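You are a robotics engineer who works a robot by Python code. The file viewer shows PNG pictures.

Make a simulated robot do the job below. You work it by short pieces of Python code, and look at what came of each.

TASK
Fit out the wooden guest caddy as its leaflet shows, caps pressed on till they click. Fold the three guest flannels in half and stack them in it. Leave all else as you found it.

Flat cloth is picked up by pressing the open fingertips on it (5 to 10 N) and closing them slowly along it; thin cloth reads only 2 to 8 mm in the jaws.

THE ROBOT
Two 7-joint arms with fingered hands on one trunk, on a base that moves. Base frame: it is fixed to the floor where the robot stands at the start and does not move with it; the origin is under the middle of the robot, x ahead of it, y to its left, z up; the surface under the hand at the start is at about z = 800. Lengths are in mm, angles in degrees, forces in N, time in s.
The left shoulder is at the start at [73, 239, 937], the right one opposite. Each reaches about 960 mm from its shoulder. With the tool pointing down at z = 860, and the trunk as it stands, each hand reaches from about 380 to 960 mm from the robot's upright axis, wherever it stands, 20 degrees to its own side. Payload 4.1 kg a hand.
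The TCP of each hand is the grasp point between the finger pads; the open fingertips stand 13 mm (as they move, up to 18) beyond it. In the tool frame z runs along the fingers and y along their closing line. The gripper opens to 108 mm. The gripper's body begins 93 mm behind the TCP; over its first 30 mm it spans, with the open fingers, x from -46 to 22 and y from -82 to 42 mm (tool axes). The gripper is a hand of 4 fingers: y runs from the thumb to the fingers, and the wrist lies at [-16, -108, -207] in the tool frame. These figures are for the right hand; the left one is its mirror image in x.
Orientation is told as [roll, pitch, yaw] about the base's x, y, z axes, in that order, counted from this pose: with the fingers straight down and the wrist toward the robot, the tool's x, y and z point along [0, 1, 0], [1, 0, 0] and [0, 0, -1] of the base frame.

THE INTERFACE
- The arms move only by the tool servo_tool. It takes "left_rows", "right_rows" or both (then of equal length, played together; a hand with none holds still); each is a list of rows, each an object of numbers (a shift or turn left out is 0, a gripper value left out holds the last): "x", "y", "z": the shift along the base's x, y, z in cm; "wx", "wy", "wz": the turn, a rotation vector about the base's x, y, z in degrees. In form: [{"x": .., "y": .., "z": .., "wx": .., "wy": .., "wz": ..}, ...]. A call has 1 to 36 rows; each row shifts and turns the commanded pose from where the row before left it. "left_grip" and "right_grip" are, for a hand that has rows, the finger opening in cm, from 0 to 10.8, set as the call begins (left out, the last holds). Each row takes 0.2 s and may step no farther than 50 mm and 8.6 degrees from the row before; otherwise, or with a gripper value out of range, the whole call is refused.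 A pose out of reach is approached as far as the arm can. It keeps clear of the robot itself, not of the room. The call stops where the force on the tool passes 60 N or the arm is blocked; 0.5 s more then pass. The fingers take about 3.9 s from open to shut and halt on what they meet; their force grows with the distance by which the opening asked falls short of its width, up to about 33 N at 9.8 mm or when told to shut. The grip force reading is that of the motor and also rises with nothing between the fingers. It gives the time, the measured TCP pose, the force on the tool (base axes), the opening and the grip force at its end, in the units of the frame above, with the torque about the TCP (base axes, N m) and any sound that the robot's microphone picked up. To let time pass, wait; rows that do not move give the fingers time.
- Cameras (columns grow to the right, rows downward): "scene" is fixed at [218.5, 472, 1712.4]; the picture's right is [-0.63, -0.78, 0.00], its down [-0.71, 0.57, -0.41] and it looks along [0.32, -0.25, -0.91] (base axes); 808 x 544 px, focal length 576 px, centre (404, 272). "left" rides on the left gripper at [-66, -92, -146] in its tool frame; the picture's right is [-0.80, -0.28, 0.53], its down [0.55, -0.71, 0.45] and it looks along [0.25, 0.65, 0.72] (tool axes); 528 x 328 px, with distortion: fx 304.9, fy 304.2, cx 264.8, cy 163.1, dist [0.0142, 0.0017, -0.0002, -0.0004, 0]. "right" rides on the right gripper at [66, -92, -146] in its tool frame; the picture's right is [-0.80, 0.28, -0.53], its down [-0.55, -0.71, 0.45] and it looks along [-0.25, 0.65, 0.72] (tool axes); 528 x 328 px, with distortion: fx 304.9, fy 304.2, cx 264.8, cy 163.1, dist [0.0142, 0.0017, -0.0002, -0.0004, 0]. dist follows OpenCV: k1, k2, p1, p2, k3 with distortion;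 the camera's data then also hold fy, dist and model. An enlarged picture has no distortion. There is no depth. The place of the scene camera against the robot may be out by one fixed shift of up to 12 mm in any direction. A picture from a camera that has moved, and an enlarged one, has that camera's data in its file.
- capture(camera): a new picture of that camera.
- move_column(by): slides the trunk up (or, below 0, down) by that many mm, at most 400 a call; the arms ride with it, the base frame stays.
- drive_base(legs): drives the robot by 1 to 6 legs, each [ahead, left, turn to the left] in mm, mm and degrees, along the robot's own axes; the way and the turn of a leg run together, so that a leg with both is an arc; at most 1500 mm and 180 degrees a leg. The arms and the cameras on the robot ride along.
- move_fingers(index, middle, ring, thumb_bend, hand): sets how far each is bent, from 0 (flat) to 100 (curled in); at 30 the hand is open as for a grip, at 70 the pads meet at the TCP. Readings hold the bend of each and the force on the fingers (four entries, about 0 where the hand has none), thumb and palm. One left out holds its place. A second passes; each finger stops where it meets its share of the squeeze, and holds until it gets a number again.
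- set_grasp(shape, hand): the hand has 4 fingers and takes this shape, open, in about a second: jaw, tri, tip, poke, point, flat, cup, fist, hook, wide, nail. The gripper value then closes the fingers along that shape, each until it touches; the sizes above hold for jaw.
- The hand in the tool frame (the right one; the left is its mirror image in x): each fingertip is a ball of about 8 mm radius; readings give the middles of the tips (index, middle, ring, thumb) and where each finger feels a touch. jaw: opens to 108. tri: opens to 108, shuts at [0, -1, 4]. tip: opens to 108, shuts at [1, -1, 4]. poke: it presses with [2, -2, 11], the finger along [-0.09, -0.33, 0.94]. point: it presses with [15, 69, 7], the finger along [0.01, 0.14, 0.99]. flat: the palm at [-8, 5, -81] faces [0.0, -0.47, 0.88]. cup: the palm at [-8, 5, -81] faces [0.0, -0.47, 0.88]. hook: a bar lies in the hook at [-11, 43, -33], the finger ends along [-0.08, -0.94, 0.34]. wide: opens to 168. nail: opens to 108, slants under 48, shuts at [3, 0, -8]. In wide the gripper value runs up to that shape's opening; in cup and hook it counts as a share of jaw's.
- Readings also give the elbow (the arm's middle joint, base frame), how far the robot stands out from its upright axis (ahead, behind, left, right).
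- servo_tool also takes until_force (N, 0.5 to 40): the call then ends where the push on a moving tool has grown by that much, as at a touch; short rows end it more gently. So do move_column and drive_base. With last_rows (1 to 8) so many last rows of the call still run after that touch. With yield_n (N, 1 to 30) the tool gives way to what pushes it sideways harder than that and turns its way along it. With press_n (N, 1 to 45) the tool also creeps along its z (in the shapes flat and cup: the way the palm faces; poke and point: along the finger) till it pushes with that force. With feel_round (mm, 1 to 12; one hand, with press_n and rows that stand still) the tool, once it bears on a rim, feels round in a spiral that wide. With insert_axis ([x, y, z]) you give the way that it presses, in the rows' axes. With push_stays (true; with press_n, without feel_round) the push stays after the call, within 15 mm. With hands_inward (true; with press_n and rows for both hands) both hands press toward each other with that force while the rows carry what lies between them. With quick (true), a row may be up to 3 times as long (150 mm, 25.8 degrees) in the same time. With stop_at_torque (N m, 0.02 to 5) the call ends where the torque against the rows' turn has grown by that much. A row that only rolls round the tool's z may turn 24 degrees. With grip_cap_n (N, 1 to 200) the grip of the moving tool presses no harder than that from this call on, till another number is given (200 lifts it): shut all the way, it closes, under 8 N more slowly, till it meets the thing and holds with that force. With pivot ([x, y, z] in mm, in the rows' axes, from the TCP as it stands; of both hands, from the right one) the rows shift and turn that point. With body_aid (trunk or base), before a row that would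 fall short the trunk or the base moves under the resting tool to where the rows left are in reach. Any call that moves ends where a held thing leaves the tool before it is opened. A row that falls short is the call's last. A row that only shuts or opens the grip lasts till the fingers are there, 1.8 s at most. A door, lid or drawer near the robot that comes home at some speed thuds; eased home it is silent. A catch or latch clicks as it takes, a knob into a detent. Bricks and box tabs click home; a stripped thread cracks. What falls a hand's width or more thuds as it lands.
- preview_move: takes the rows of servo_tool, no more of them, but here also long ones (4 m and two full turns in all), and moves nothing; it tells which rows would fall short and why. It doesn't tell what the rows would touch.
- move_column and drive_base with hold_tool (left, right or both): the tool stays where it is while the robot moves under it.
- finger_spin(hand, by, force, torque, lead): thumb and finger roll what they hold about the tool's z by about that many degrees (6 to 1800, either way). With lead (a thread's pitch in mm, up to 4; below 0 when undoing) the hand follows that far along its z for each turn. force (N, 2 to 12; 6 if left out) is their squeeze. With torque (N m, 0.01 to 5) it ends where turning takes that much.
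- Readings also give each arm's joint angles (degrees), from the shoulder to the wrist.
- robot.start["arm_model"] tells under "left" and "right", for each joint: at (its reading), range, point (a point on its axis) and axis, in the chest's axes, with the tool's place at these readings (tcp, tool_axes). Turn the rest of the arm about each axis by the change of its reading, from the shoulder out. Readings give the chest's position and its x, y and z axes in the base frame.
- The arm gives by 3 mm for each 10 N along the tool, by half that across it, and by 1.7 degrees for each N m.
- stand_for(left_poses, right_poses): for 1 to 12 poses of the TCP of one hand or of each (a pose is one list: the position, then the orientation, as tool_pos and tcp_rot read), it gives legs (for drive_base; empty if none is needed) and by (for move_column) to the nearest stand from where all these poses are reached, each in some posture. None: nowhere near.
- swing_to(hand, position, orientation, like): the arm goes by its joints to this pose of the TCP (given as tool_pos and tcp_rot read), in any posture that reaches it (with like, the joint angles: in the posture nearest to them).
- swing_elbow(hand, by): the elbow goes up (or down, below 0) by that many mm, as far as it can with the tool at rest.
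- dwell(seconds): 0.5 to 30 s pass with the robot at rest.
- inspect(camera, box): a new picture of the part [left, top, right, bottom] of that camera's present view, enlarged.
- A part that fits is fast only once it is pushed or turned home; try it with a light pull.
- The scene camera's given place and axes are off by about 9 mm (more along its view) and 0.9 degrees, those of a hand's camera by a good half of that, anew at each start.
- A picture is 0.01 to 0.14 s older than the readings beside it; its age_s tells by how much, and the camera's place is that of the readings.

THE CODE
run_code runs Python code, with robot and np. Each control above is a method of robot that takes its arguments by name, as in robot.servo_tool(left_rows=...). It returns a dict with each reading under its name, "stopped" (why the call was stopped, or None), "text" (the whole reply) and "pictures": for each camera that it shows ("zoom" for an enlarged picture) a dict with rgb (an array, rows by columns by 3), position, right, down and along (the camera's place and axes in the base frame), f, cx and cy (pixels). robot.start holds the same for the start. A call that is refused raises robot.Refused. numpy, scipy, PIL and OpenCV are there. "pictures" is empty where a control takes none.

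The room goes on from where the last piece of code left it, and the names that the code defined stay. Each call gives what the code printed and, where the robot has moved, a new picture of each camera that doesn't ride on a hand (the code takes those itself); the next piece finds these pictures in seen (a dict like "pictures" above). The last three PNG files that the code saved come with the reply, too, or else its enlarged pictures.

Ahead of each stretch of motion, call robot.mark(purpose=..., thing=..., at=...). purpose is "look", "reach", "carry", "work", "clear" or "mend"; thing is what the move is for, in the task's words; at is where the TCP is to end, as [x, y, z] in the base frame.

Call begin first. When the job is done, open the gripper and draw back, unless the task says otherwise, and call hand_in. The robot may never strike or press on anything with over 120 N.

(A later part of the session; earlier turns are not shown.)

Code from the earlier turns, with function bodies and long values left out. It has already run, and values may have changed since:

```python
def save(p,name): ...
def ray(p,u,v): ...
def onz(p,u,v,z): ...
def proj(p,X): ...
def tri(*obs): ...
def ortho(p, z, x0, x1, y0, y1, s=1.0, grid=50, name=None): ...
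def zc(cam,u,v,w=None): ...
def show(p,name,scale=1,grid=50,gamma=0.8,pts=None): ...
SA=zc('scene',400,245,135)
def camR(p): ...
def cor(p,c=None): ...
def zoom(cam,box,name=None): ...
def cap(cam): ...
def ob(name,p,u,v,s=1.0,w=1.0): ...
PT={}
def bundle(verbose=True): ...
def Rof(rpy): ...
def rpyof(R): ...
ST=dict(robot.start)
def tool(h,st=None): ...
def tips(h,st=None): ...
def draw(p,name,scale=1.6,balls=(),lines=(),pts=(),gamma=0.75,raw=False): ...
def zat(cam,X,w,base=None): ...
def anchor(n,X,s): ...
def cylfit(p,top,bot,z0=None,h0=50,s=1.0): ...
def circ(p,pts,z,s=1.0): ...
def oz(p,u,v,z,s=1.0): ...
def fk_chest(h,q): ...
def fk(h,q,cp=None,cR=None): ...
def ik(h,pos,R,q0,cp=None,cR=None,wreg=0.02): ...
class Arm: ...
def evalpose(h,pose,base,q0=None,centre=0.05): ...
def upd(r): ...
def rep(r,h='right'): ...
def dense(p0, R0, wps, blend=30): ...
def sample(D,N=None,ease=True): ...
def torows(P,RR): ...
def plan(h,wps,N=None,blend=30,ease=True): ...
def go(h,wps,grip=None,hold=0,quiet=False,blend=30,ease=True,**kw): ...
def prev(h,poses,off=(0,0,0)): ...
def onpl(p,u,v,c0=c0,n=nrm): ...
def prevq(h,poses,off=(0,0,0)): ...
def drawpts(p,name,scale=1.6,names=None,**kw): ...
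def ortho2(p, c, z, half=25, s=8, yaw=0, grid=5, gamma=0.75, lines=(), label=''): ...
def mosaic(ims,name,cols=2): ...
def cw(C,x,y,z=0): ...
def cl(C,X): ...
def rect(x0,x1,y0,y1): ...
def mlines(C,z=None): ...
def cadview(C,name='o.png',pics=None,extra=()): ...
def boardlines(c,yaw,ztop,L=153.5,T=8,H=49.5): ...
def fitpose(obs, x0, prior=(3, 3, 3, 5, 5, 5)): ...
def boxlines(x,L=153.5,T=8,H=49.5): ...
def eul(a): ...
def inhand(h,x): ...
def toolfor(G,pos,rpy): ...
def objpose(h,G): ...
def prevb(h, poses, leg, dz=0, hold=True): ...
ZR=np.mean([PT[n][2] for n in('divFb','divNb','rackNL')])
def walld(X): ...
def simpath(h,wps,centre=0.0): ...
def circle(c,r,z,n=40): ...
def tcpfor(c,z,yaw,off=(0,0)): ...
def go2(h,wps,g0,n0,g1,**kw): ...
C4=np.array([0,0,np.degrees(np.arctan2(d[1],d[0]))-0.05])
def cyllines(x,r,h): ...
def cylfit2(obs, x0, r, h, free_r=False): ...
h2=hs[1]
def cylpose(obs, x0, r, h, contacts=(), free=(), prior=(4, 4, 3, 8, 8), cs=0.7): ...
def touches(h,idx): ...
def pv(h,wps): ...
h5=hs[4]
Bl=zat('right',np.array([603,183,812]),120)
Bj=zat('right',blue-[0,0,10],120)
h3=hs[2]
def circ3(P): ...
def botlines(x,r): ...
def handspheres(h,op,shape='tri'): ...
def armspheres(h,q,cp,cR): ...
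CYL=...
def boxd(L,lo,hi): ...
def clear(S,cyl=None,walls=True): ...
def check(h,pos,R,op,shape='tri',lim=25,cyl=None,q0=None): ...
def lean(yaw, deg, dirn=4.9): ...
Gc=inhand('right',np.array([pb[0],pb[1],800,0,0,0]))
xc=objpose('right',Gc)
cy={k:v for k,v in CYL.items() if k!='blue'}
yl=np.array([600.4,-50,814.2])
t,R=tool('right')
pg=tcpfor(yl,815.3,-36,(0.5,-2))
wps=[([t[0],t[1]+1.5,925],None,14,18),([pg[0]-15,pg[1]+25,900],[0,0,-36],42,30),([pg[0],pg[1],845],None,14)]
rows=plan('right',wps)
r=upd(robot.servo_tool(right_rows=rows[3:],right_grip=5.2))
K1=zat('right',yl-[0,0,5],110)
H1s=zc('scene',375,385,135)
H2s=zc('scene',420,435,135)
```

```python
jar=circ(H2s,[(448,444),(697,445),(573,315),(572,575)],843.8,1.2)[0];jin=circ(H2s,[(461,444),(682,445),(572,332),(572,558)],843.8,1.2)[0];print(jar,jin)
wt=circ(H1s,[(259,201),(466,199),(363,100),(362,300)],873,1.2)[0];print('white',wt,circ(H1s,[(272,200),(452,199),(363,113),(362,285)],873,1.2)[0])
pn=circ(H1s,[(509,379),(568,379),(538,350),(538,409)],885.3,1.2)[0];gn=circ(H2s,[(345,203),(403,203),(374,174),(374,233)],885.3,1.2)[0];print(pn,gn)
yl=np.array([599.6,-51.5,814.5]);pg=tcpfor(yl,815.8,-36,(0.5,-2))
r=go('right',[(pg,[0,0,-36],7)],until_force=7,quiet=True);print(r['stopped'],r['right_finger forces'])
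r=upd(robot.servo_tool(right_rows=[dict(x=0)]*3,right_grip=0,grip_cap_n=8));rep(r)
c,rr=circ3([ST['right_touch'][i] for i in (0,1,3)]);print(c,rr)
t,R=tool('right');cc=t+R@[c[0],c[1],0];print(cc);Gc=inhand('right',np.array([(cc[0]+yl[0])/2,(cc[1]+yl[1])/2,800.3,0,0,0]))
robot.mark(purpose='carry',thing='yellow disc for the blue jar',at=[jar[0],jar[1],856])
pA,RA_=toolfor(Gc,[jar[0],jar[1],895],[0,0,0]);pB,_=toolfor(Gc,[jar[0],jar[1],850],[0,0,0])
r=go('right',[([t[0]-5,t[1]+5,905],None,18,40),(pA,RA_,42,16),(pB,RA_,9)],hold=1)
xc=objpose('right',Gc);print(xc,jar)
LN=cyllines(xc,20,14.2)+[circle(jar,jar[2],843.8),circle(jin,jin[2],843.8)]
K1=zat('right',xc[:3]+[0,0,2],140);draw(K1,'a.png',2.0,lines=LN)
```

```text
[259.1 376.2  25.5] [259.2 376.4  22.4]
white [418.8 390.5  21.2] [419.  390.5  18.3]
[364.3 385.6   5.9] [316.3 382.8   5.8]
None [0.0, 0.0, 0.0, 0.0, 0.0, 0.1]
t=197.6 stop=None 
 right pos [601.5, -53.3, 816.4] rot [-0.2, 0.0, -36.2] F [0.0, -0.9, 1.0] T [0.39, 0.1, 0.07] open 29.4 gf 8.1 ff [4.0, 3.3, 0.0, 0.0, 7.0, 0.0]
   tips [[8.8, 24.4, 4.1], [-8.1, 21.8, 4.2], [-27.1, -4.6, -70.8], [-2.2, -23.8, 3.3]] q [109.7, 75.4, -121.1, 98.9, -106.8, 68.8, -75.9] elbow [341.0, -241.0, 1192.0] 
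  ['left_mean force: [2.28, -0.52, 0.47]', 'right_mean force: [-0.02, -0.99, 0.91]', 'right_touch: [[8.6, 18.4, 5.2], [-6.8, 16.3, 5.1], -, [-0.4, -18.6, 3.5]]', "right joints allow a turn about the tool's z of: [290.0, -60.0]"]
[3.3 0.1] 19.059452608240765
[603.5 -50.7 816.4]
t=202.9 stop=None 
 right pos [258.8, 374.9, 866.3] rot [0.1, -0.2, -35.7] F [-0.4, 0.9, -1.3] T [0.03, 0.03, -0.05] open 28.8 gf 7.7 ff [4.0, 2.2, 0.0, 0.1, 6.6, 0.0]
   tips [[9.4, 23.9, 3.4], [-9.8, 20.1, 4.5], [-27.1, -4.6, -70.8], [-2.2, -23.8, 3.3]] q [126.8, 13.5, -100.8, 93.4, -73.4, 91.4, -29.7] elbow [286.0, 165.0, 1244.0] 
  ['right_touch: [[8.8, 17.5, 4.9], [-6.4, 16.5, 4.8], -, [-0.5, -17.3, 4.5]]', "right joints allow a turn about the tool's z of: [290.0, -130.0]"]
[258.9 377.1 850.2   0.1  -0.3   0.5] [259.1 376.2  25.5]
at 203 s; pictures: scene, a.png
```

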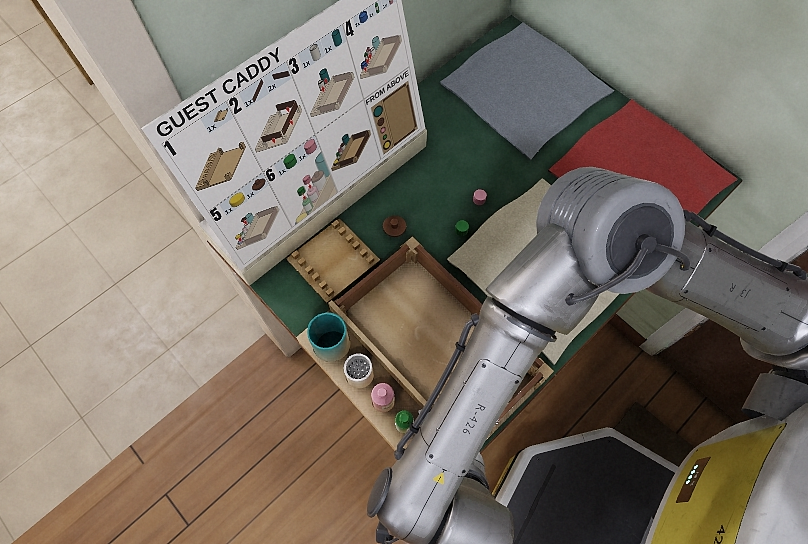

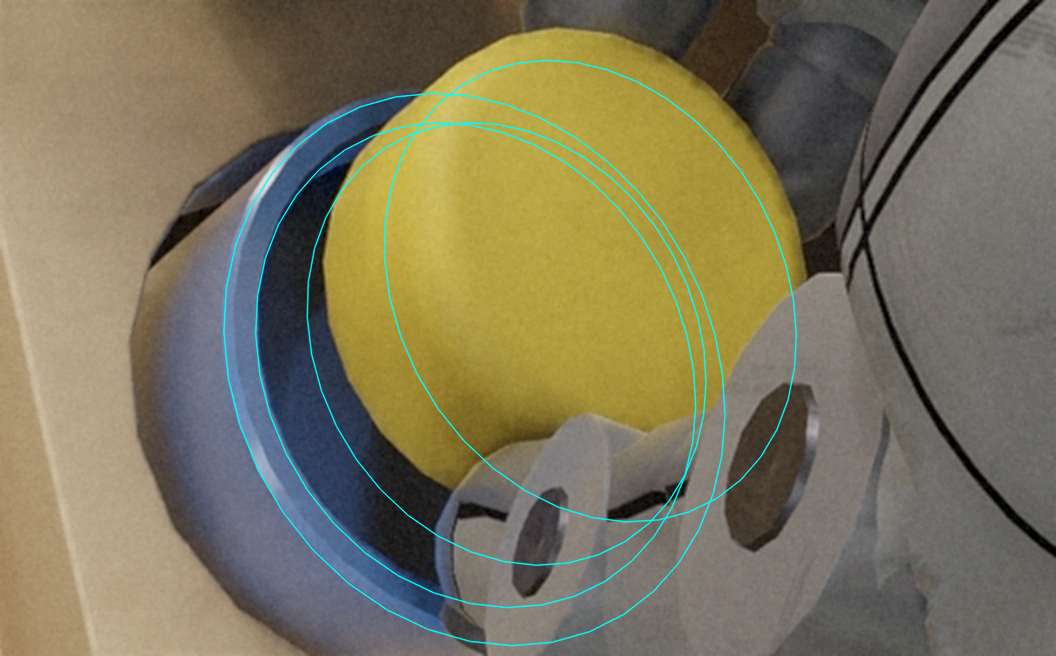

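```python
x=cylpose([(K1,2,'side',[(420,97),(385,133),(735,365)]),(K1,2,(1.0,-0.5),[(323,260),(345,375),(400,452),(445,485),(335,205)]),(K1,2,(-2.0,-0.5),[(560,28),(700,72),(770,160),(805,260),(490,47)])],xc,20,14.2,touches('right',[0,1,3]),prior=(4,4,2,10,10),cs=1.0)
print(x,xc)
draw(K1,'a.png',2.0,lines=cyllines(x,20,14.2))
print(check('right',*toolfor(inhand('right',x),[jar[0],jar[1],841],[0,0,0]),36,lim=10,cyl=cy))
```

```text
res [ -4.   -2.1 -17.1   0.8   0.5   0.4   0.1   0.9   1.    2.2  -0.2   0.1  -1.3  -1.9  -1.1  -1.1] sd [0.7 0.9 1.  3.1 3.7 0.7 2. ] dr,dh [0. 0.]
[261.2 375.7 853.1 -10.    1.3   0. ] [258.9 377.1 850.2   0.1  -0.3   0.5]
('hand', {'div': (-8.2, 7), 'rack': (6.3, 6)}, 'arm', {}, 'e', 0, [126.0, 16.0, -100.0, 101.0, -79.0, 84.0, -19.0])
at 203 s; pictures: a.png
```

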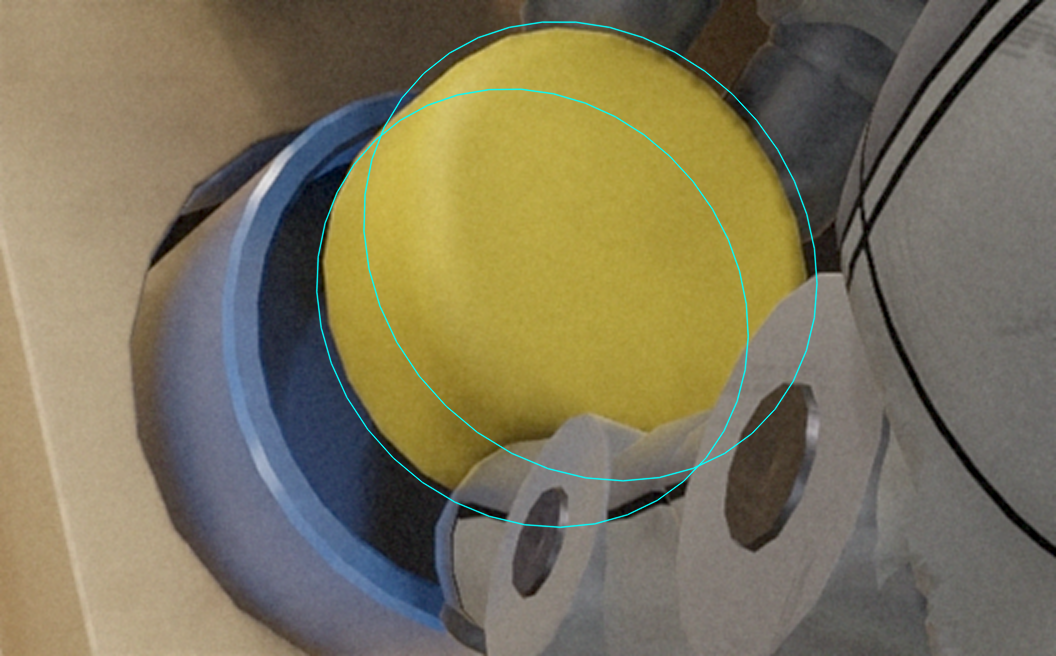

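```python
x=cylpose([(K1,2,'side',[(420,97),(385,133)]),(K1,2,(1.2,-0.8),[(323,260),(345,375),(400,452),(445,485),(335,205)]),(K1,2,(-2.2,-0.8),[(560,28),(700,72),(770,160),(805,260),(490,47)])],xc,19.6,14.2,touches('right',[0,1,3]),prior=(4,4,1.0,4,4),cs=1.0,free='rh')
print(x,xc)
draw(K1,'a.png',2.0,lines=cyllines(x,19.6,14.2))
```

```text
res [-0.2 -0.9  0.3  0.1  0.  -0.2  0.6 -0.2  1.  -0.5  0.   0.3 -0.9  0.1 -0.4] sd [0.5 0.7 0.8 2.8 2.1 0.3 0.9] dr,dh [-0.4  6.1]
[261.1 377.2 850.5  -1.4   1.    0. ] [258.9 377.1 850.2   0.1  -0.3   0.5]
at 203 s; pictures: a.png
```

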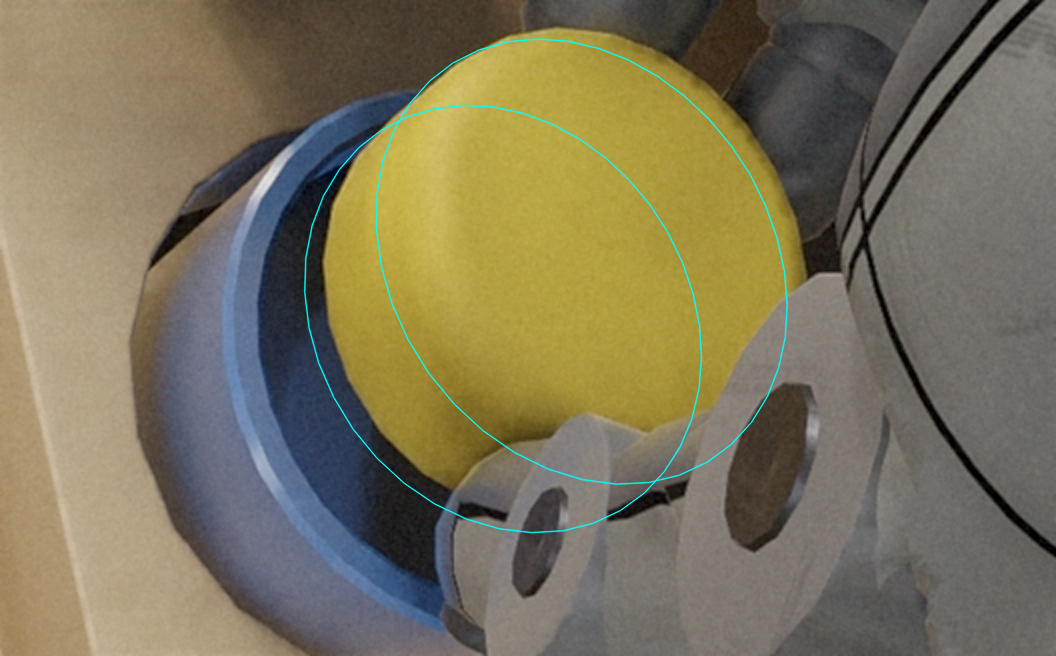

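```python
t,R=tool('right')
r=go('right',[(t+[-1.7,-0.7,-3],R,2.5,1),(t+[-1.7,-0.7,-11],R,3)],until_force=5)
K1=zat('right',np.array([jar[0],jar[1],848]),140);draw(K1,'a.png',2.0,lines=[circle(jar,jar[2],843.8),circle(jin,jin[2],843.8)])
```

```text
t=204.2 stop=stopped in row 4 (right hand): the force on the tool changed by as much as was asked; the commanded pose now lies on the row's line, as far along as the tool got 
 right pos [257.3, 374.7, 864.5] rot [0.1, -0.3, -35.7] F [1.4, 2.4, 0.0] T [-0.15, 0.18, -0.12] open 30.1 gf 7.9 ff [3.8, 4.3, 0.0, 0.1, 6.4, 0.0]
   tips [[9.4, 23.9, 3.4], [-10.1, 19.8, 4.2], [-27.1, -4.6, -70.8], [-2.2, -23.8, 3.3]] q [126.7, 13.2, -100.8, 93.6, -73.4, 91.4, -29.3] elbow [286.0, 166.0, 1243.0] 
  ['right_touch: [[9.3, 19.2, 5.1], [-9.2, 20.9, 4.4], -, [0.1, -17.8, 4.4]]', "right joints allow a turn about the tool's z of: [290.0, -130.0]", "stopped in row 4 (right hand): the force on the tool changed by as much as was asked; the commanded pose now lies on the row's line, as far along as the tool got"]
at 204 s; pictures: scene, a.png
```

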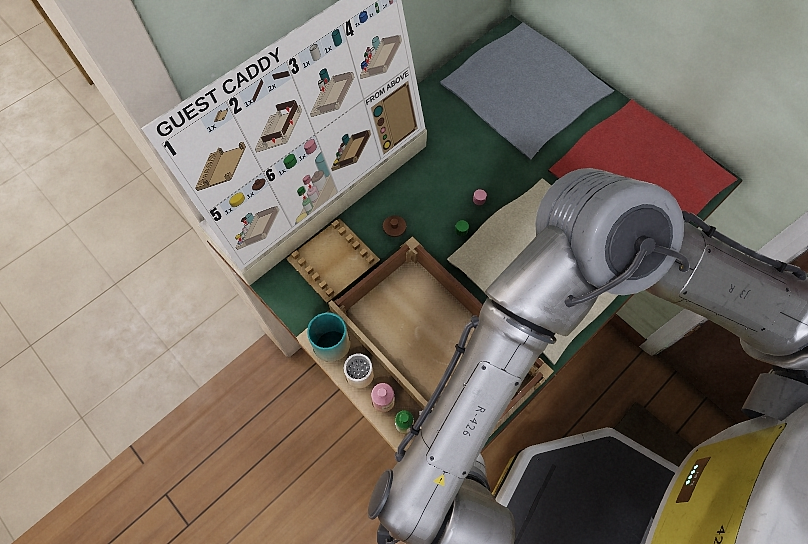

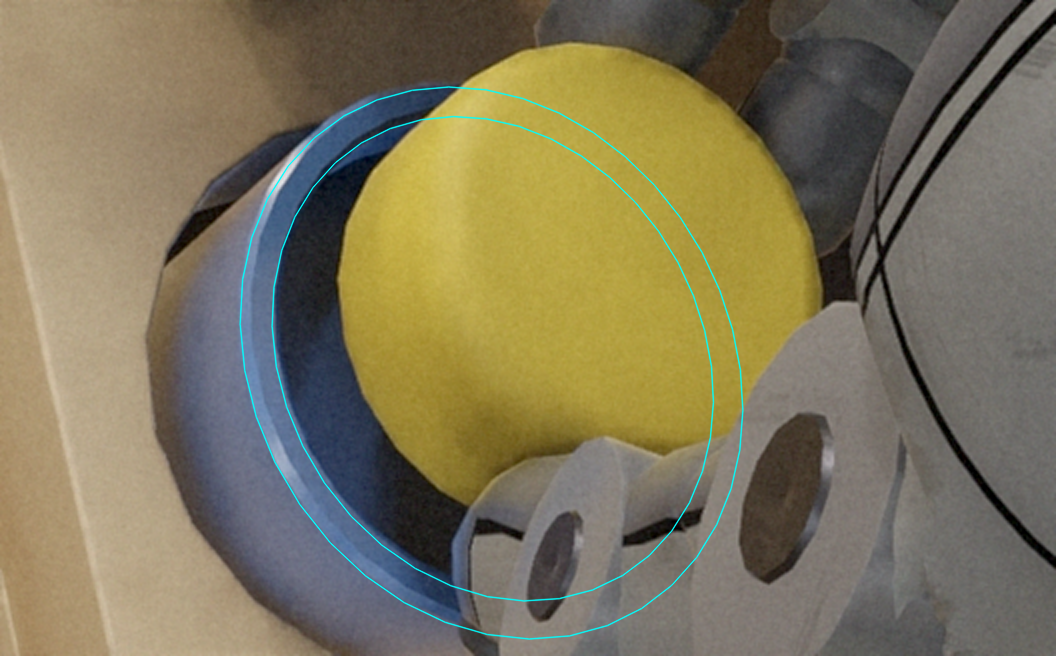

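```python
t,R=tool('right');dc=np.array([259.4,376.4,848.6]);Gc=inhand('right',np.array([*dc,0,0,0]))
C4d=C4.copy();C4=np.array([*cw(C4d,0,2.0)[:2],C4d[2]])
for dy in (0,10,15,20,25,30,70,80,90,100):
    for zb in (845,841):
        print(dy,zb,check('right',*toolfor(Gc,[259.2,376.4,zb],[0,0,dy]),28,lim=7,cyl=cy)[1])
```

```text
0 845 {'div': (0.4, 6)}
0 841 {'div': (-0.8, 7)}
10 845 {'div': (2.2, 6), 'green': (3.7, 1)}
10 841 {'div': (-0.5, 7), 'green': (3.7, 1), 'gneck': (6.3, 3)}
15 845 {'div': (3.4, 6), 'green': (1.4, 1), 'gneck': (4.3, 3)}
15 841 {'div': (0.4, 7), 'green': (1.3, 2), 'gneck': (2.5, 3)}
20 845 {'div': (4.7, 6), 'green': (-0.4, 1), 'gneck': (1.3, 3)}
20 841 {'div': (1.8, 7), 'green': (-0.5, 2), 'gneck': (-1.1, 3)}
25 845 {'div': (6.1, 6), 'green': (-1.7, 1), 'gneck': (-0.9, 3)}
25 841 {'div': (3.6, 7), 'green': (-1.7, 1), 'gneck': (-3.9, 3)}
30 845 {'green': (-2.2, 1), 'gneck': (-1.9, 3)}
30 841 {'div': (5.8, 7), 'green': (-2.3, 1), 'gneck': (-5.5, 3)}
70 845 {'div': (6.5, 17), 'green': (-2.1, 7), 'gneck': (0.7, 8)}
70 841 {'div': (3.3, 17), 'near': (6.7, 17), 'green': (-2.1, 7), 'gneck': (-1.4, 9)}
80 845 {'div': (4.6, 17), 'near': (6.4, 17), 'green': (2.1, 7), 'gneck': (4.1, 12)}
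80 841 {'div': (0.8, 17), 'near': (3.1, 17), 'green': (2.1, 7), 'gneck': (3.9, 12)}
90 845 {'div': (2.6, 16), 'near': (5.5, 17), 'green': (6.0, 12), 'gneck': (1.2, 12)}
90 841 {'div': (0.0, 17), 'near': (2.1, 17), 'green': (2.3, 12), 'gneck': (1.1, 12)}
100 845 {'div': (1.0, 16), 'green': (6.2, 12), 'gneck': (1.7, 12)}
100 841 {'div': (0.0, 17), 'near': (4.6, 17), 'green': (2.5, 12), 'gneck': (1.5, 12)}
at 204 s; pictures: none, as the robot has not moved
```

```python
p1,R1_=toolfor(Gc,[259.3,377.2,848.6],[0,0,13]);p2,_=toolfor(Gc,[259.3,377.2,842.8],[0,0,13])
r=go('right',[(p1,R1_,3,0),(p2,R1_,2.5)],until_force=5.5);print(objpose('right',Gc),r['right_bend'])
K1=zat('right',np.array([jar[0],jar[1],848]),140);draw(K1,'a.png',2.0,lines=[circle(jar,jar[2],843.8),circle(jin,jin[2],843.8)])
```

```text
t=205.9 stop=None 
 right pos [257.0, 374.8, 859.9] rot [0.1, -0.3, -22.9] F [1.1, 1.1, 1.7] T [0.1, -0.19, 0.14] open 30.1 gf 8.3 ff [4.0, 6.5, 0.0, 0.0, 6.5, 0.0]
   tips [[9.4, 23.9, 3.4], [-10.3, 20.6, 3.2], [-27.1, -4.6, -70.8], [-2.2, -23.8, 3.3]] q [126.8, 14.8, -99.6, 98.6, -80.1, 87.6, -35.8] elbow [289.0, 157.0, 1248.0] 
  ['right_touch: [[8.9, 18.3, 5.6], [-14.5, 39.0, -0.5], -, [-0.8, -17.7, 3.8]]', "right joints allow a turn about the tool's z of: [300.0, -120.0]"]
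[258.7 376.9 844.    0.    0.   12.8] [58.0, 61.0, 100.0, 59.0]
at 206 s; pictures: scene, a.png
```

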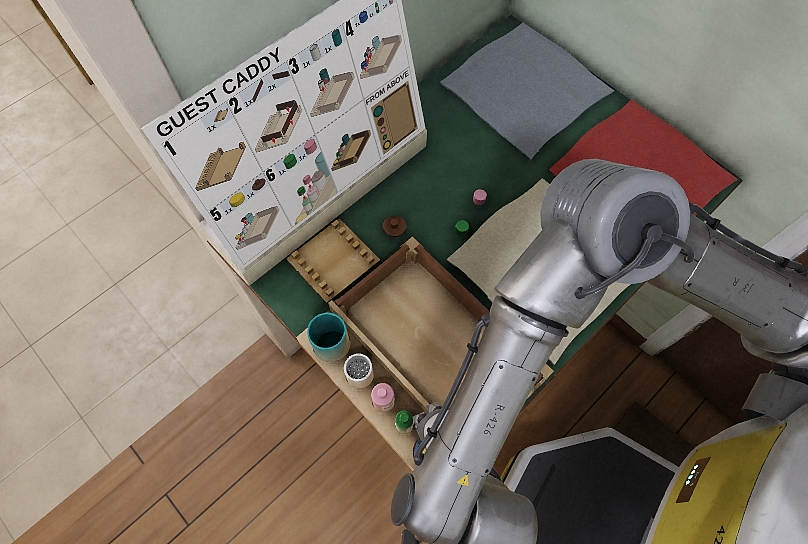

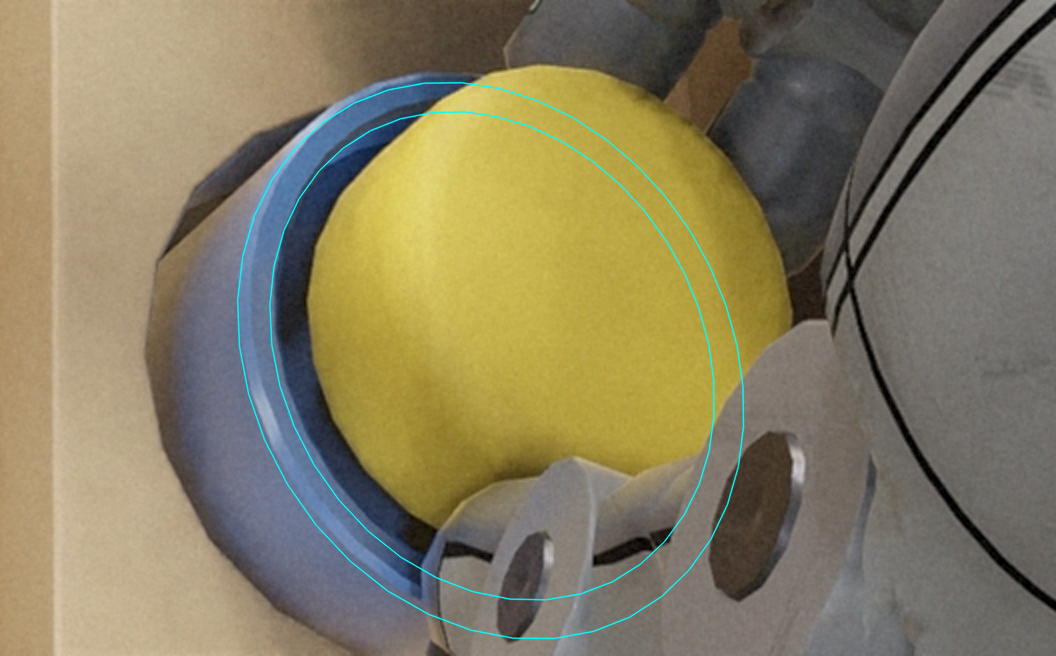

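```python
robot.mark(purpose='clear',thing='yellow disc for the blue jar',at=[257,375,915])
r=upd(robot.move_fingers(index=56.5,middle=60.5,thumb_bend=52,hand='right'));rep(r);print(r['right_bend'])
K1=zat('right',np.array([jar[0],jar[1],848]),140);draw(K1,'a.png',2.0,lines=[circle(jar,jar[2],843.8),circle(jin,jin[2],843.8)])
```

```text
t=207.0 stop=None 
 right pos [257.2, 375.0, 859.5] rot [0.1, -0.3, -22.9] F [0.3, 1.6, 1.7] T [0.03, -0.12, 0.07] open 46.1 gf 1.8 ff [0.1, 3.5, 0.0, 0.0, 0.0, 0.1]
   tips [[10.2, 26.7, 4.6], [-8.7, 20.2, 4.1], [-27.1, -4.6, -70.8], [-3.0, -32.9, 2.6]] q [126.7, 14.8, -99.6, 98.5, -80.1, 87.6, -35.9] elbow [289.0, 158.0, 1247.0] 
  ['left_mean force: [4.87, -0.61, 1.59]', 'right_mean force: [0.45, 1.49, 1.87]', 'right_touch: [-, [-14.8, 38.8, -0.7], -, -]']
[56.0, 60.0, 100.0, 54.0]
at 207 s; pictures: scene, a.png
```

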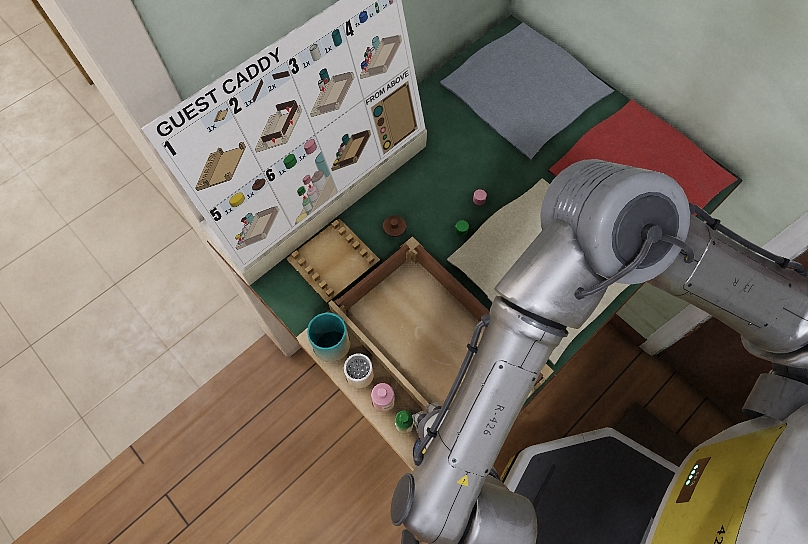

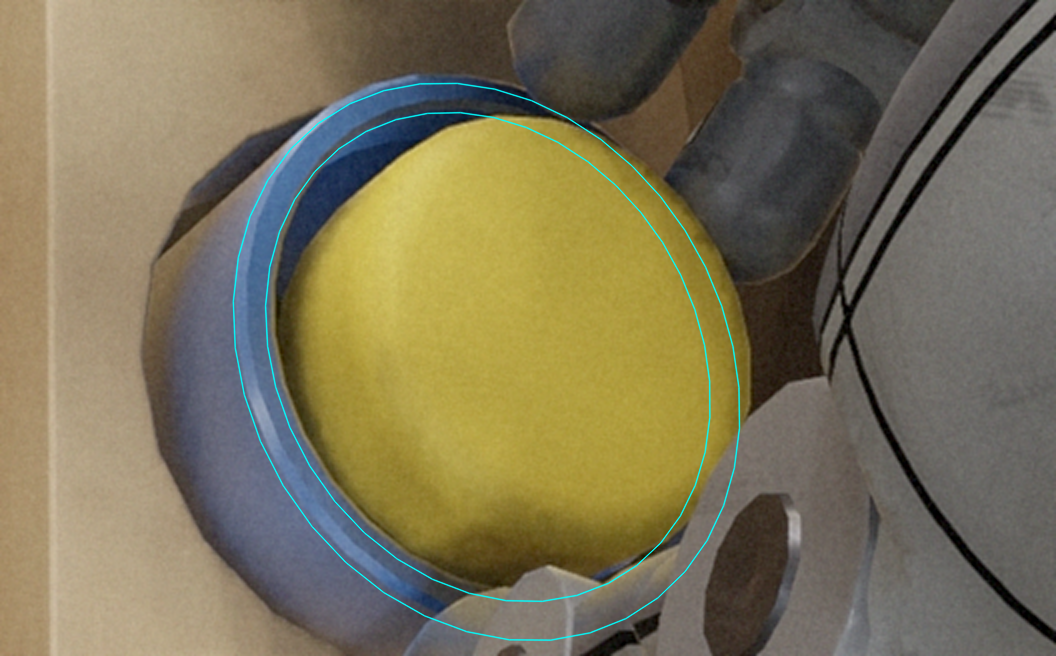

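```python
kb=PT['knob'].copy();t,R=tool('right')
print(cylfit2([(Bl,1.6,1,[(105,300),(731,255),(465,18),(240,85),(660,92),(640,455),(150,440)]),(SA,1,1,[(303,160),(441,160),(372,96),(372,219)])],[602,182,800],21,12,True))
print('knob',circ(Bl,[(341,225),(560,200),(463,128),(440,302)],826,1.6))
pg=tcpfor(kb,826,-50,(0.3,1.0));print(check('right',pg,[0,0,-50],26,lim=15))
wps=[([t[0],t[1]+2,915],None,14,16),([330,320,925],[0,0,-30],30,40),([pg[0]-10,pg[1]+8,895],[0,0,-50],40,20),([pg[0],pg[1],853],None,12)]
rows=plan('right',wps)
r=upd(robot.servo_tool(right_rows=rows[:4]))
robot.mark(purpose='reach',thing='brown lid',at=list(pg))
r=upd(robot.servo_tool(right_rows=rows[4:],right_grip=2.5));rep(r)
K1=zat('right',kb-[0,0,10],110);draw(K1,'a.png',lines=[circle(kb,7,826),circle(kb,21,812)],balls=[(X,8) for X in tips('right')])
H2s=zc('scene',420,435,135);draw(H2s,'c.png',1.2)
```

```text
res [ 0.  -0.1  0.2 -0.   0.   0.7  0.  -0.1 -0.6 -0.1 -0.1]
[602.7 181.1 799.3  21. ]
knob (array([602.7, 181.3,   6.8]), np.float64(0.1))
('hand', {'table': (14.0, 0), 'long': (13.5, 18), 'far': (9.5, 18)}, 'arm', {}, 'e', 0, [110.0, 40.0, -117.0, 74.0, -88.0, 82.0, -60.0])
t=211.6 stop=None 
 right pos [600.9, 181.1, 851.7] rot [-0.3, 0.3, -49.9] F [0.7, 0.3, -0.7] T [0.15, 0.1, -0.11] open 26.2 gf 0.0 ff [0.1, 0.0, 0.0, 0.1, 0.0, 0.0]
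   tips [[9.3, 19.3, 4.4], [-9.2, 20.0, 3.9], [-26.6, -8.6, -59.8], [-0.4, -19.4, 3.3]] q [110.9, 42.4, -114.2, 74.9, -88.8, 85.4, -61.8] elbow [393.0, -28.0, 1193.1] 
  ["right joints allow a turn about the tool's z of: [90.0, -100.0]"]
at 212 s; pictures: scene, a.png, c.png
```

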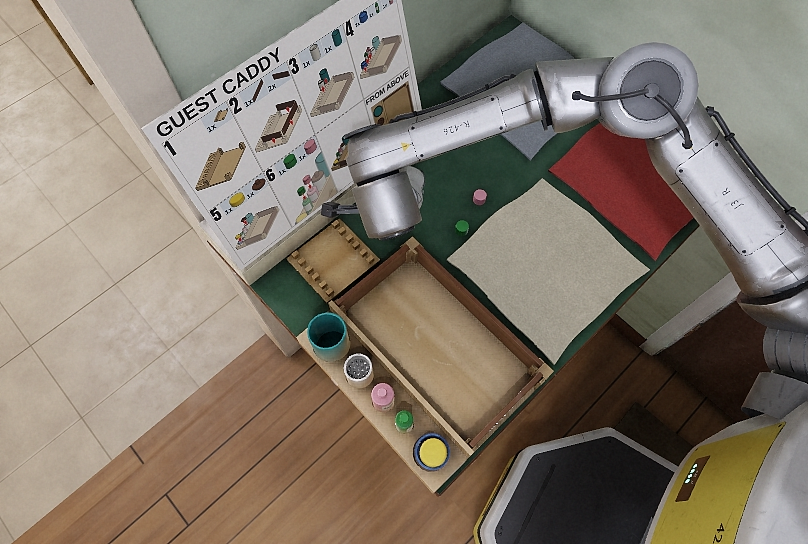

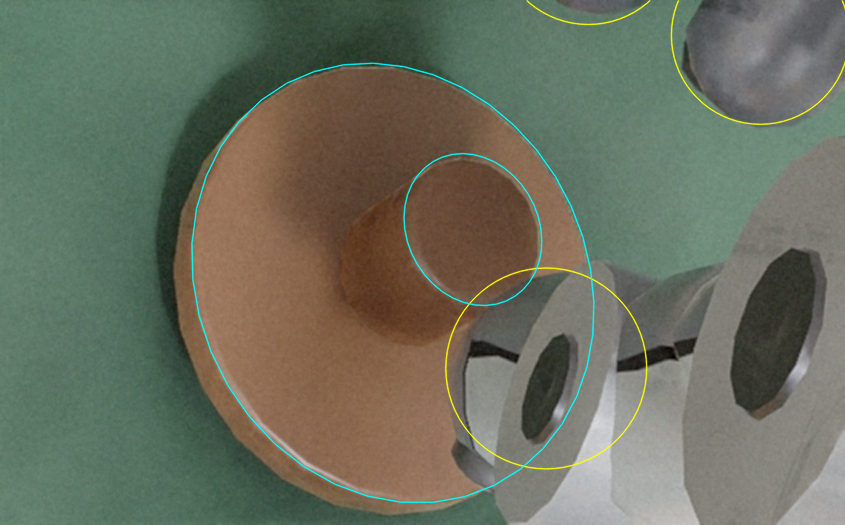

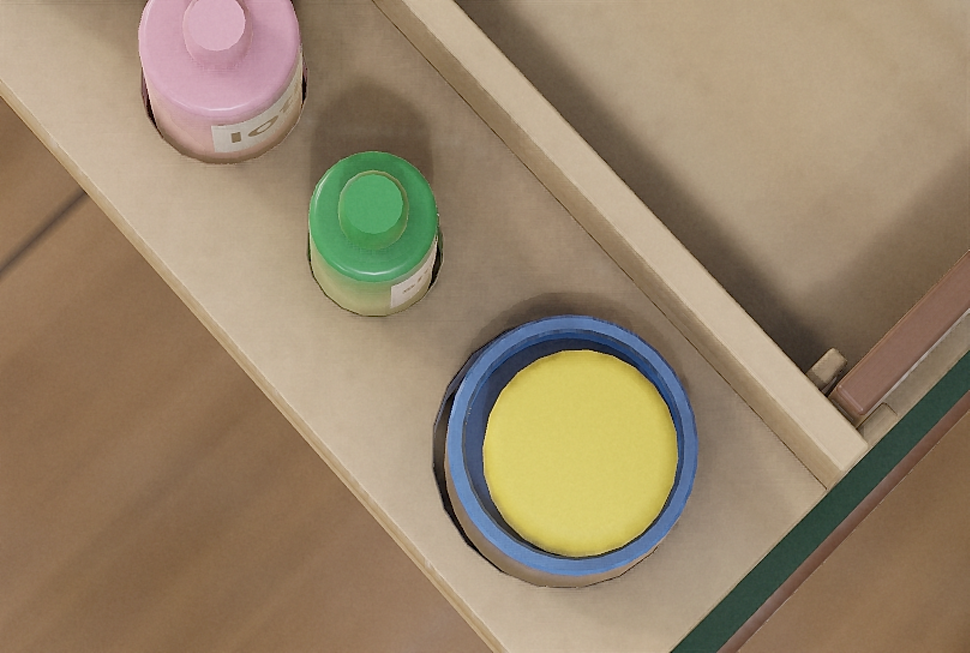

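```python
pg=tcpfor(kb,825.6,-50,(0.3,1.0))
r=go('right',[(pg,[0,0,-50],7)],until_force=7,quiet=True);print(r['stopped'],r['right_finger forces'])
r=upd(robot.servo_tool(right_rows=[dict(x=0)]*3,right_grip=0,grip_cap_n=8));rep(r)
print(circ3([ST['right_touch'][i] for i in (0,1,3)]) if all(ST['right_touch'][i] for i in (0,1,3)) else None)
K1=zat('right',kb-[0,0,10],110);draw(K1,'a.png',lines=[circle(kb,7,826),circle(kb,21,812)],balls=[(X,8) for X in tips('right')])
```

```text
None [0.0, 0.0, 0.0, 0.0, 0.0, 0.1]
t=215.6 stop=None 
 right pos [602.3, 182.7, 826.1] rot [0.3, -0.2, -49.9] F [0.8, -0.5, -0.5] T [0.29, 0.07, -0.03] open 5.8 gf 5.7 ff [2.8, 2.3, 0.1, 0.0, 4.7, 0.0]
   tips [[9.6, 10.5, 5.7], [-9.6, 7.5, 4.5], [-26.9, -5.9, -67.6], [-0.5, -11.8, 2.9]] q [108.9, 41.3, -114.6, 75.1, -90.3, 83.6, -59.4] elbow [398.0, -22.0, 1180.0] 
  ['left_mean force: [0.89, -2.74, 1.38]', 'right_mean force: [0.91, -0.7, -0.76]', 'right_touch: [[6.1, 7.0, 6.5], [-5.3, 4.6, 3.6], -, [1.3, -6.3, 2.9]]', "right joints allow a turn about the tool's z of: [250.0, -100.0]"]
(array([1.4, 1.2]), np.float64(7.491101350400416))
at 216 s; pictures: scene, a.png
```

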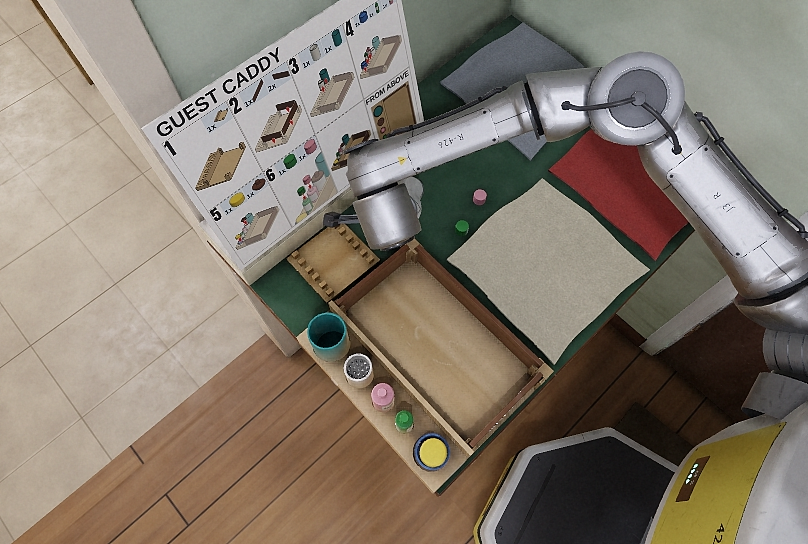

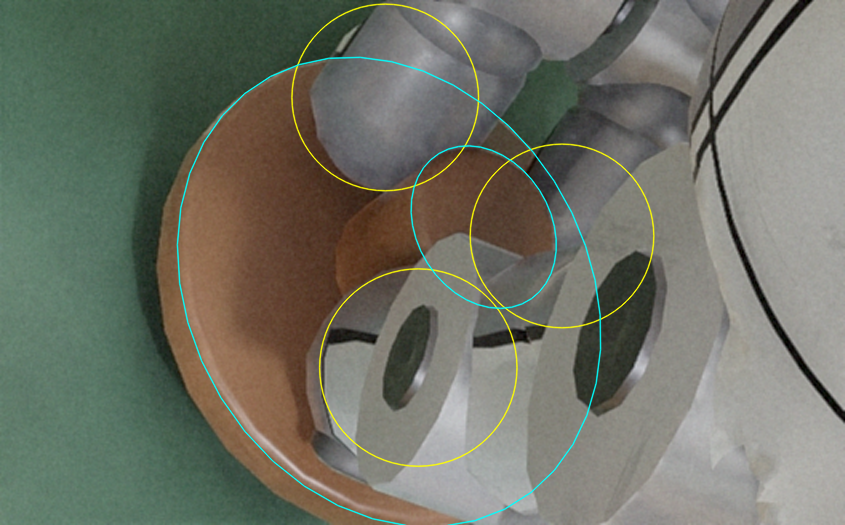

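```python
t,R=tool('right');Gc=inhand('right',np.array([kb[0],kb[1],800.3,0,0,0]))
wt=np.array([419.0,390.7,873])
robot.mark(purpose='carry',thing='brown lid',at=[wt[0],wt[1],891])
pA,RA_=toolfor(Gc,[wt[0],wt[1],900],[0,0,-5]);pB,_=toolfor(Gc,[wt[0],wt[1],878],[0,0,-5])
r=go('right',[([t[0],t[1],915],None,18,30),(pA+[-5,-45,3],RA_,34,20),(pA,RA_,14,10),(pB,RA_,7)],hold=1)
xc=objpose('right',Gc);print(xc,wt)
def lidlines(x):
    R=eul(x[3:]);return [[x[:3]+R@np.array(P) for P in circle((0,0),r_,z)] for r_,z in ((21,11.7),(21,8),(17.3,0))]
LN=lidlines(xc)+[circle(wt,21.2,873),circle(wt,18.3,873)]
K1=zat('right',xc[:3]+[0,0,0],130);draw(K1,'a.png',2.0,lines=LN);show(K1,'b.png',2.0)
```

```text
t=220.1 stop=None 
 right pos [419.2, 391.7, 902.7] rot [0.3, -0.2, -54.9] F [0.4, 0.0, 0.8] T [0.27, 0.22, -0.06] open 6.7 gf 5.5 ff [3.1, 2.9, 0.0, 0.0, 4.3, 0.0]
   tips [[8.9, 10.5, 4.1], [-9.6, 7.5, 4.5], [-26.8, -4.6, -70.1], [-0.3, -13.1, 2.9]] q [120.0, 15.7, -106.0, 64.6, -73.5, 101.0, -43.4] elbow [322.0, 150.0, 1208.0] 
  ['right_touch: [[5.5, 5.0, 3.6], [-4.0, 5.0, 4.5], -, [0.1, -7.1, 3.3]]', "right joints allow a turn about the tool's z of: [280.0, -130.0]"]
[419.3 390.4 876.9   0.    0.   -5. ] [419.  390.7 873. ]
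at 220 s; pictures: scene, a.png, b.png
```

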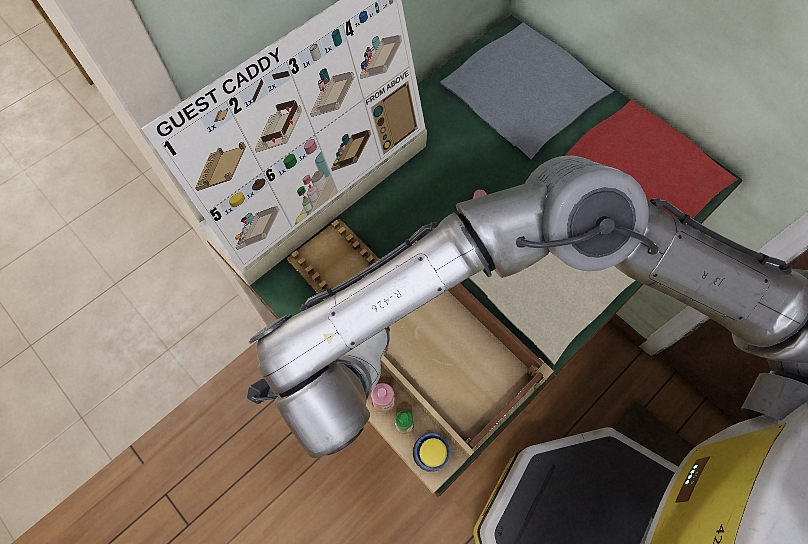

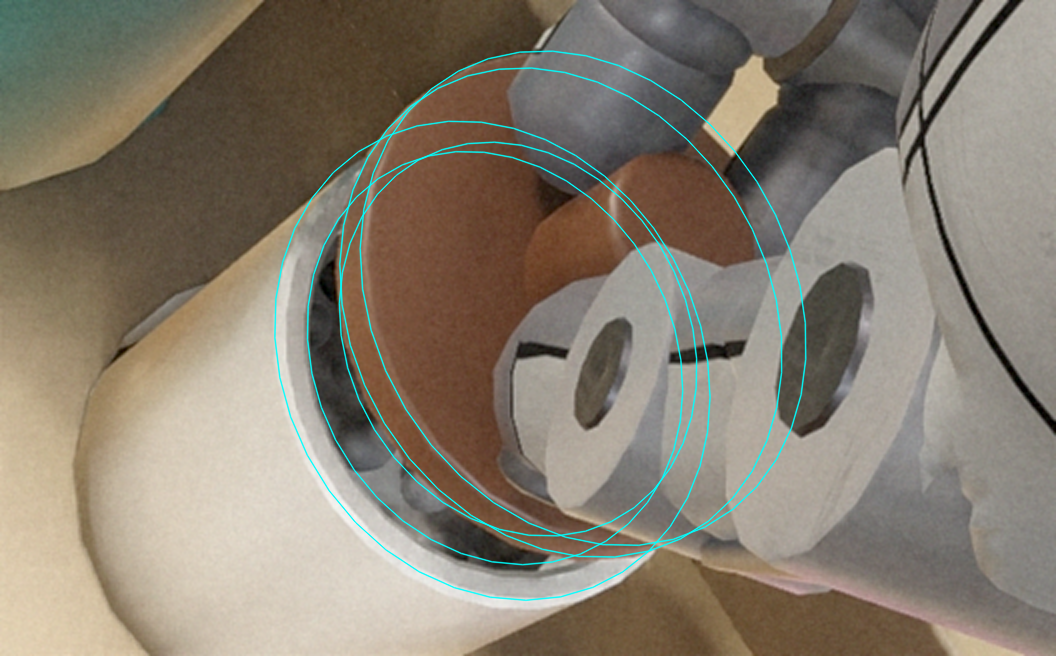

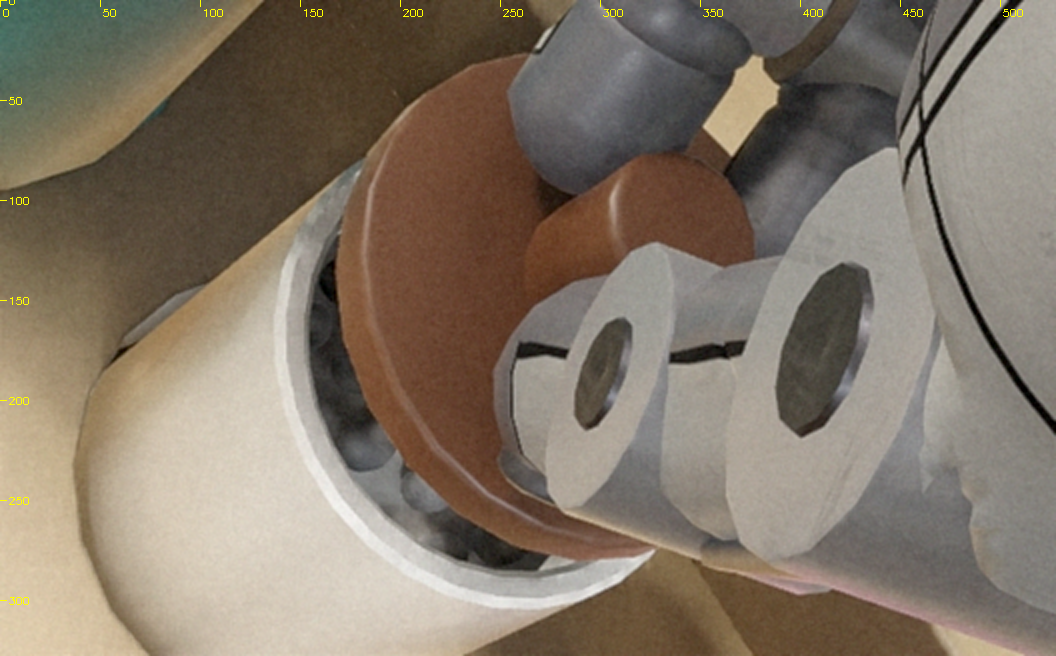

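```python
t,R=tool('right')
r=go('right',[(t+[-1.0,0.5,-2],R,2,1),(t+[-1.0,0.5,-16],R,3)],until_force=7)
xc=objpose('right',Gc);print(xc)
K1=zat('right',wt+[0,0,3],130);draw(K1,'a.png',2.0)
```

```text
t=222.3 stop=stopped in row 8 (right hand): the force on the tool changed by as much as was asked; the commanded pose now lies on the row's line, as far along as the tool got 
 right pos [419.0, 392.6, 892.6] rot [0.3, -0.2, -54.9] F [0.5, 0.1, 0.5] T [0.22, 0.07, 0.12] open 6.7 gf 8.1 ff [4.0, 4.2, 0.0, 0.0, 6.4, 0.0]
   tips [[8.9, 10.5, 4.1], [-9.6, 7.5, 4.5], [-28.0, -3.4, -70.2], [0.3, -12.6, 3.6]] q [119.3, 15.2, -106.2, 64.6, -73.9, 100.4, -42.8] elbow [324.0, 152.0, 1203.0] 
  ['right_touch: [[5.2, 4.7, 4.4], [-4.5, 3.5, 4.0], -, [0.9, -7.1, 3.1]]', "right joints allow a turn about the tool's z of: [250.0, -130.0]", "stopped in row 8 (right hand): the force on the tool changed by as much as was asked; the commanded pose now lies on the row's line, as far along as the tool got"]
[419.1 391.3 866.8   0.    0.   -5. ]
at 222 s; pictures: scene, a.png
```

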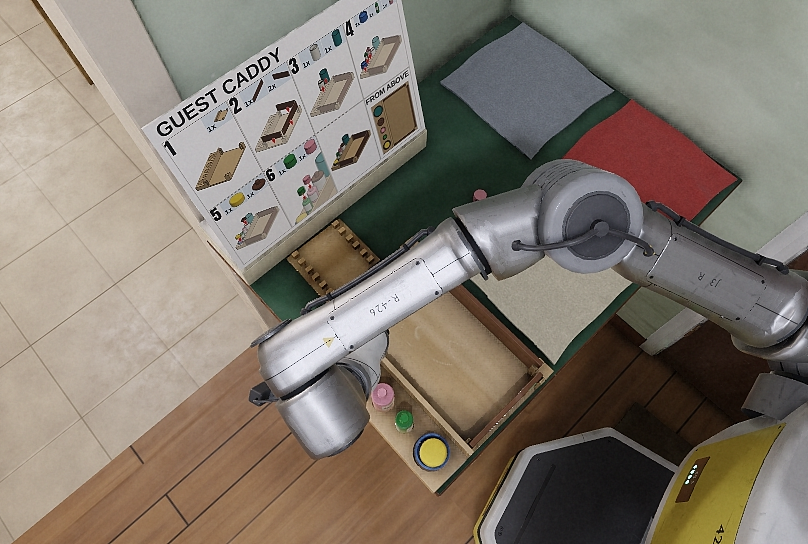

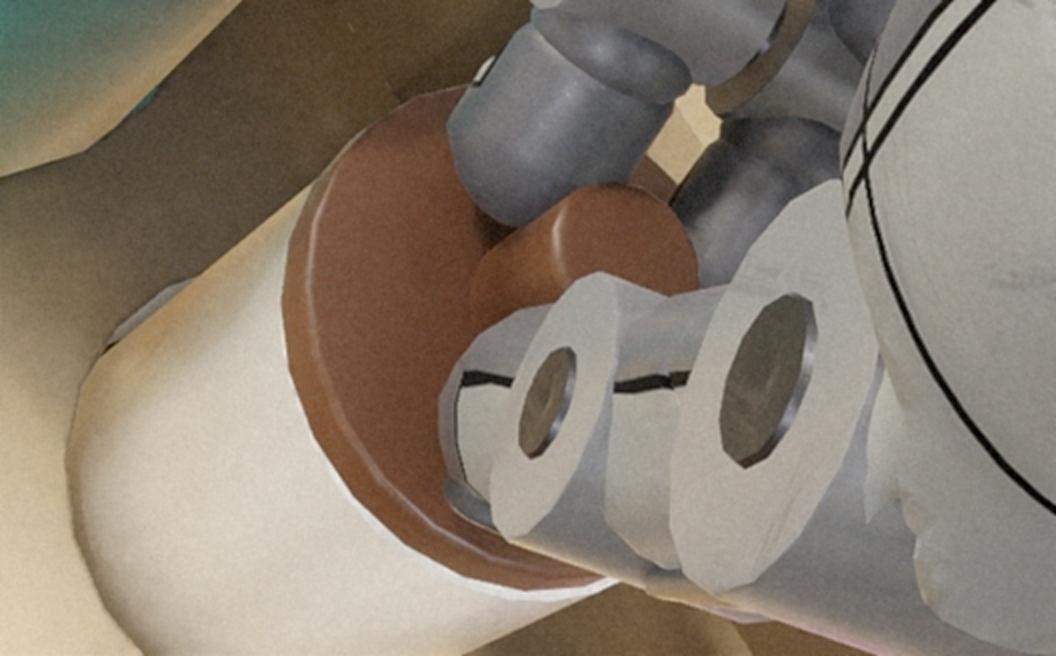

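```python
t,R=tool('right')
robot.mark(purpose='work',thing='brown lid, pressed home',at=[t[0],t[1],t[2]-2])
r=upd(robot.servo_tool(right_rows=[dict(x=0)]*4,press_n=15));rep(r)
K1=zat('right',wt+[0,0,3],130);draw(K1,'a.png',2.0)
```

```text
t=223.6 stop=None 
 right pos [418.4, 392.4, 891.9] rot [0.6, -0.1, -55.0] F [3.8, 0.2, 15.4] T [0.35, 0.22, 0.05] open 8.0 gf 8.1 ff [10.5, 4.8, 0.0, 0.0, 13.2, 0.1]
   tips [[8.9, 10.5, 4.1], [-9.5, 7.0, 3.3], [-28.0, -3.4, -70.2], [-0.1, -11.5, 2.1]] q [119.1, 15.2, -106.1, 64.8, -74.0, 100.2, -42.4] elbow [324.0, 152.0, 1202.0] 
  ['left_mean force: [0.63, -0.55, 1.19]', 'right_mean force: [2.86, 0.11, 12.13]', 'right_touch: [[4.9, 9.5, 8.9], [-5.8, 3.8, 4.3], -, [4.0, -11.6, 7.3]]', "right joints allow a turn about the tool's z of: [250.0, -130.0]"]
at 224 s; pictures: scene, a.png
```

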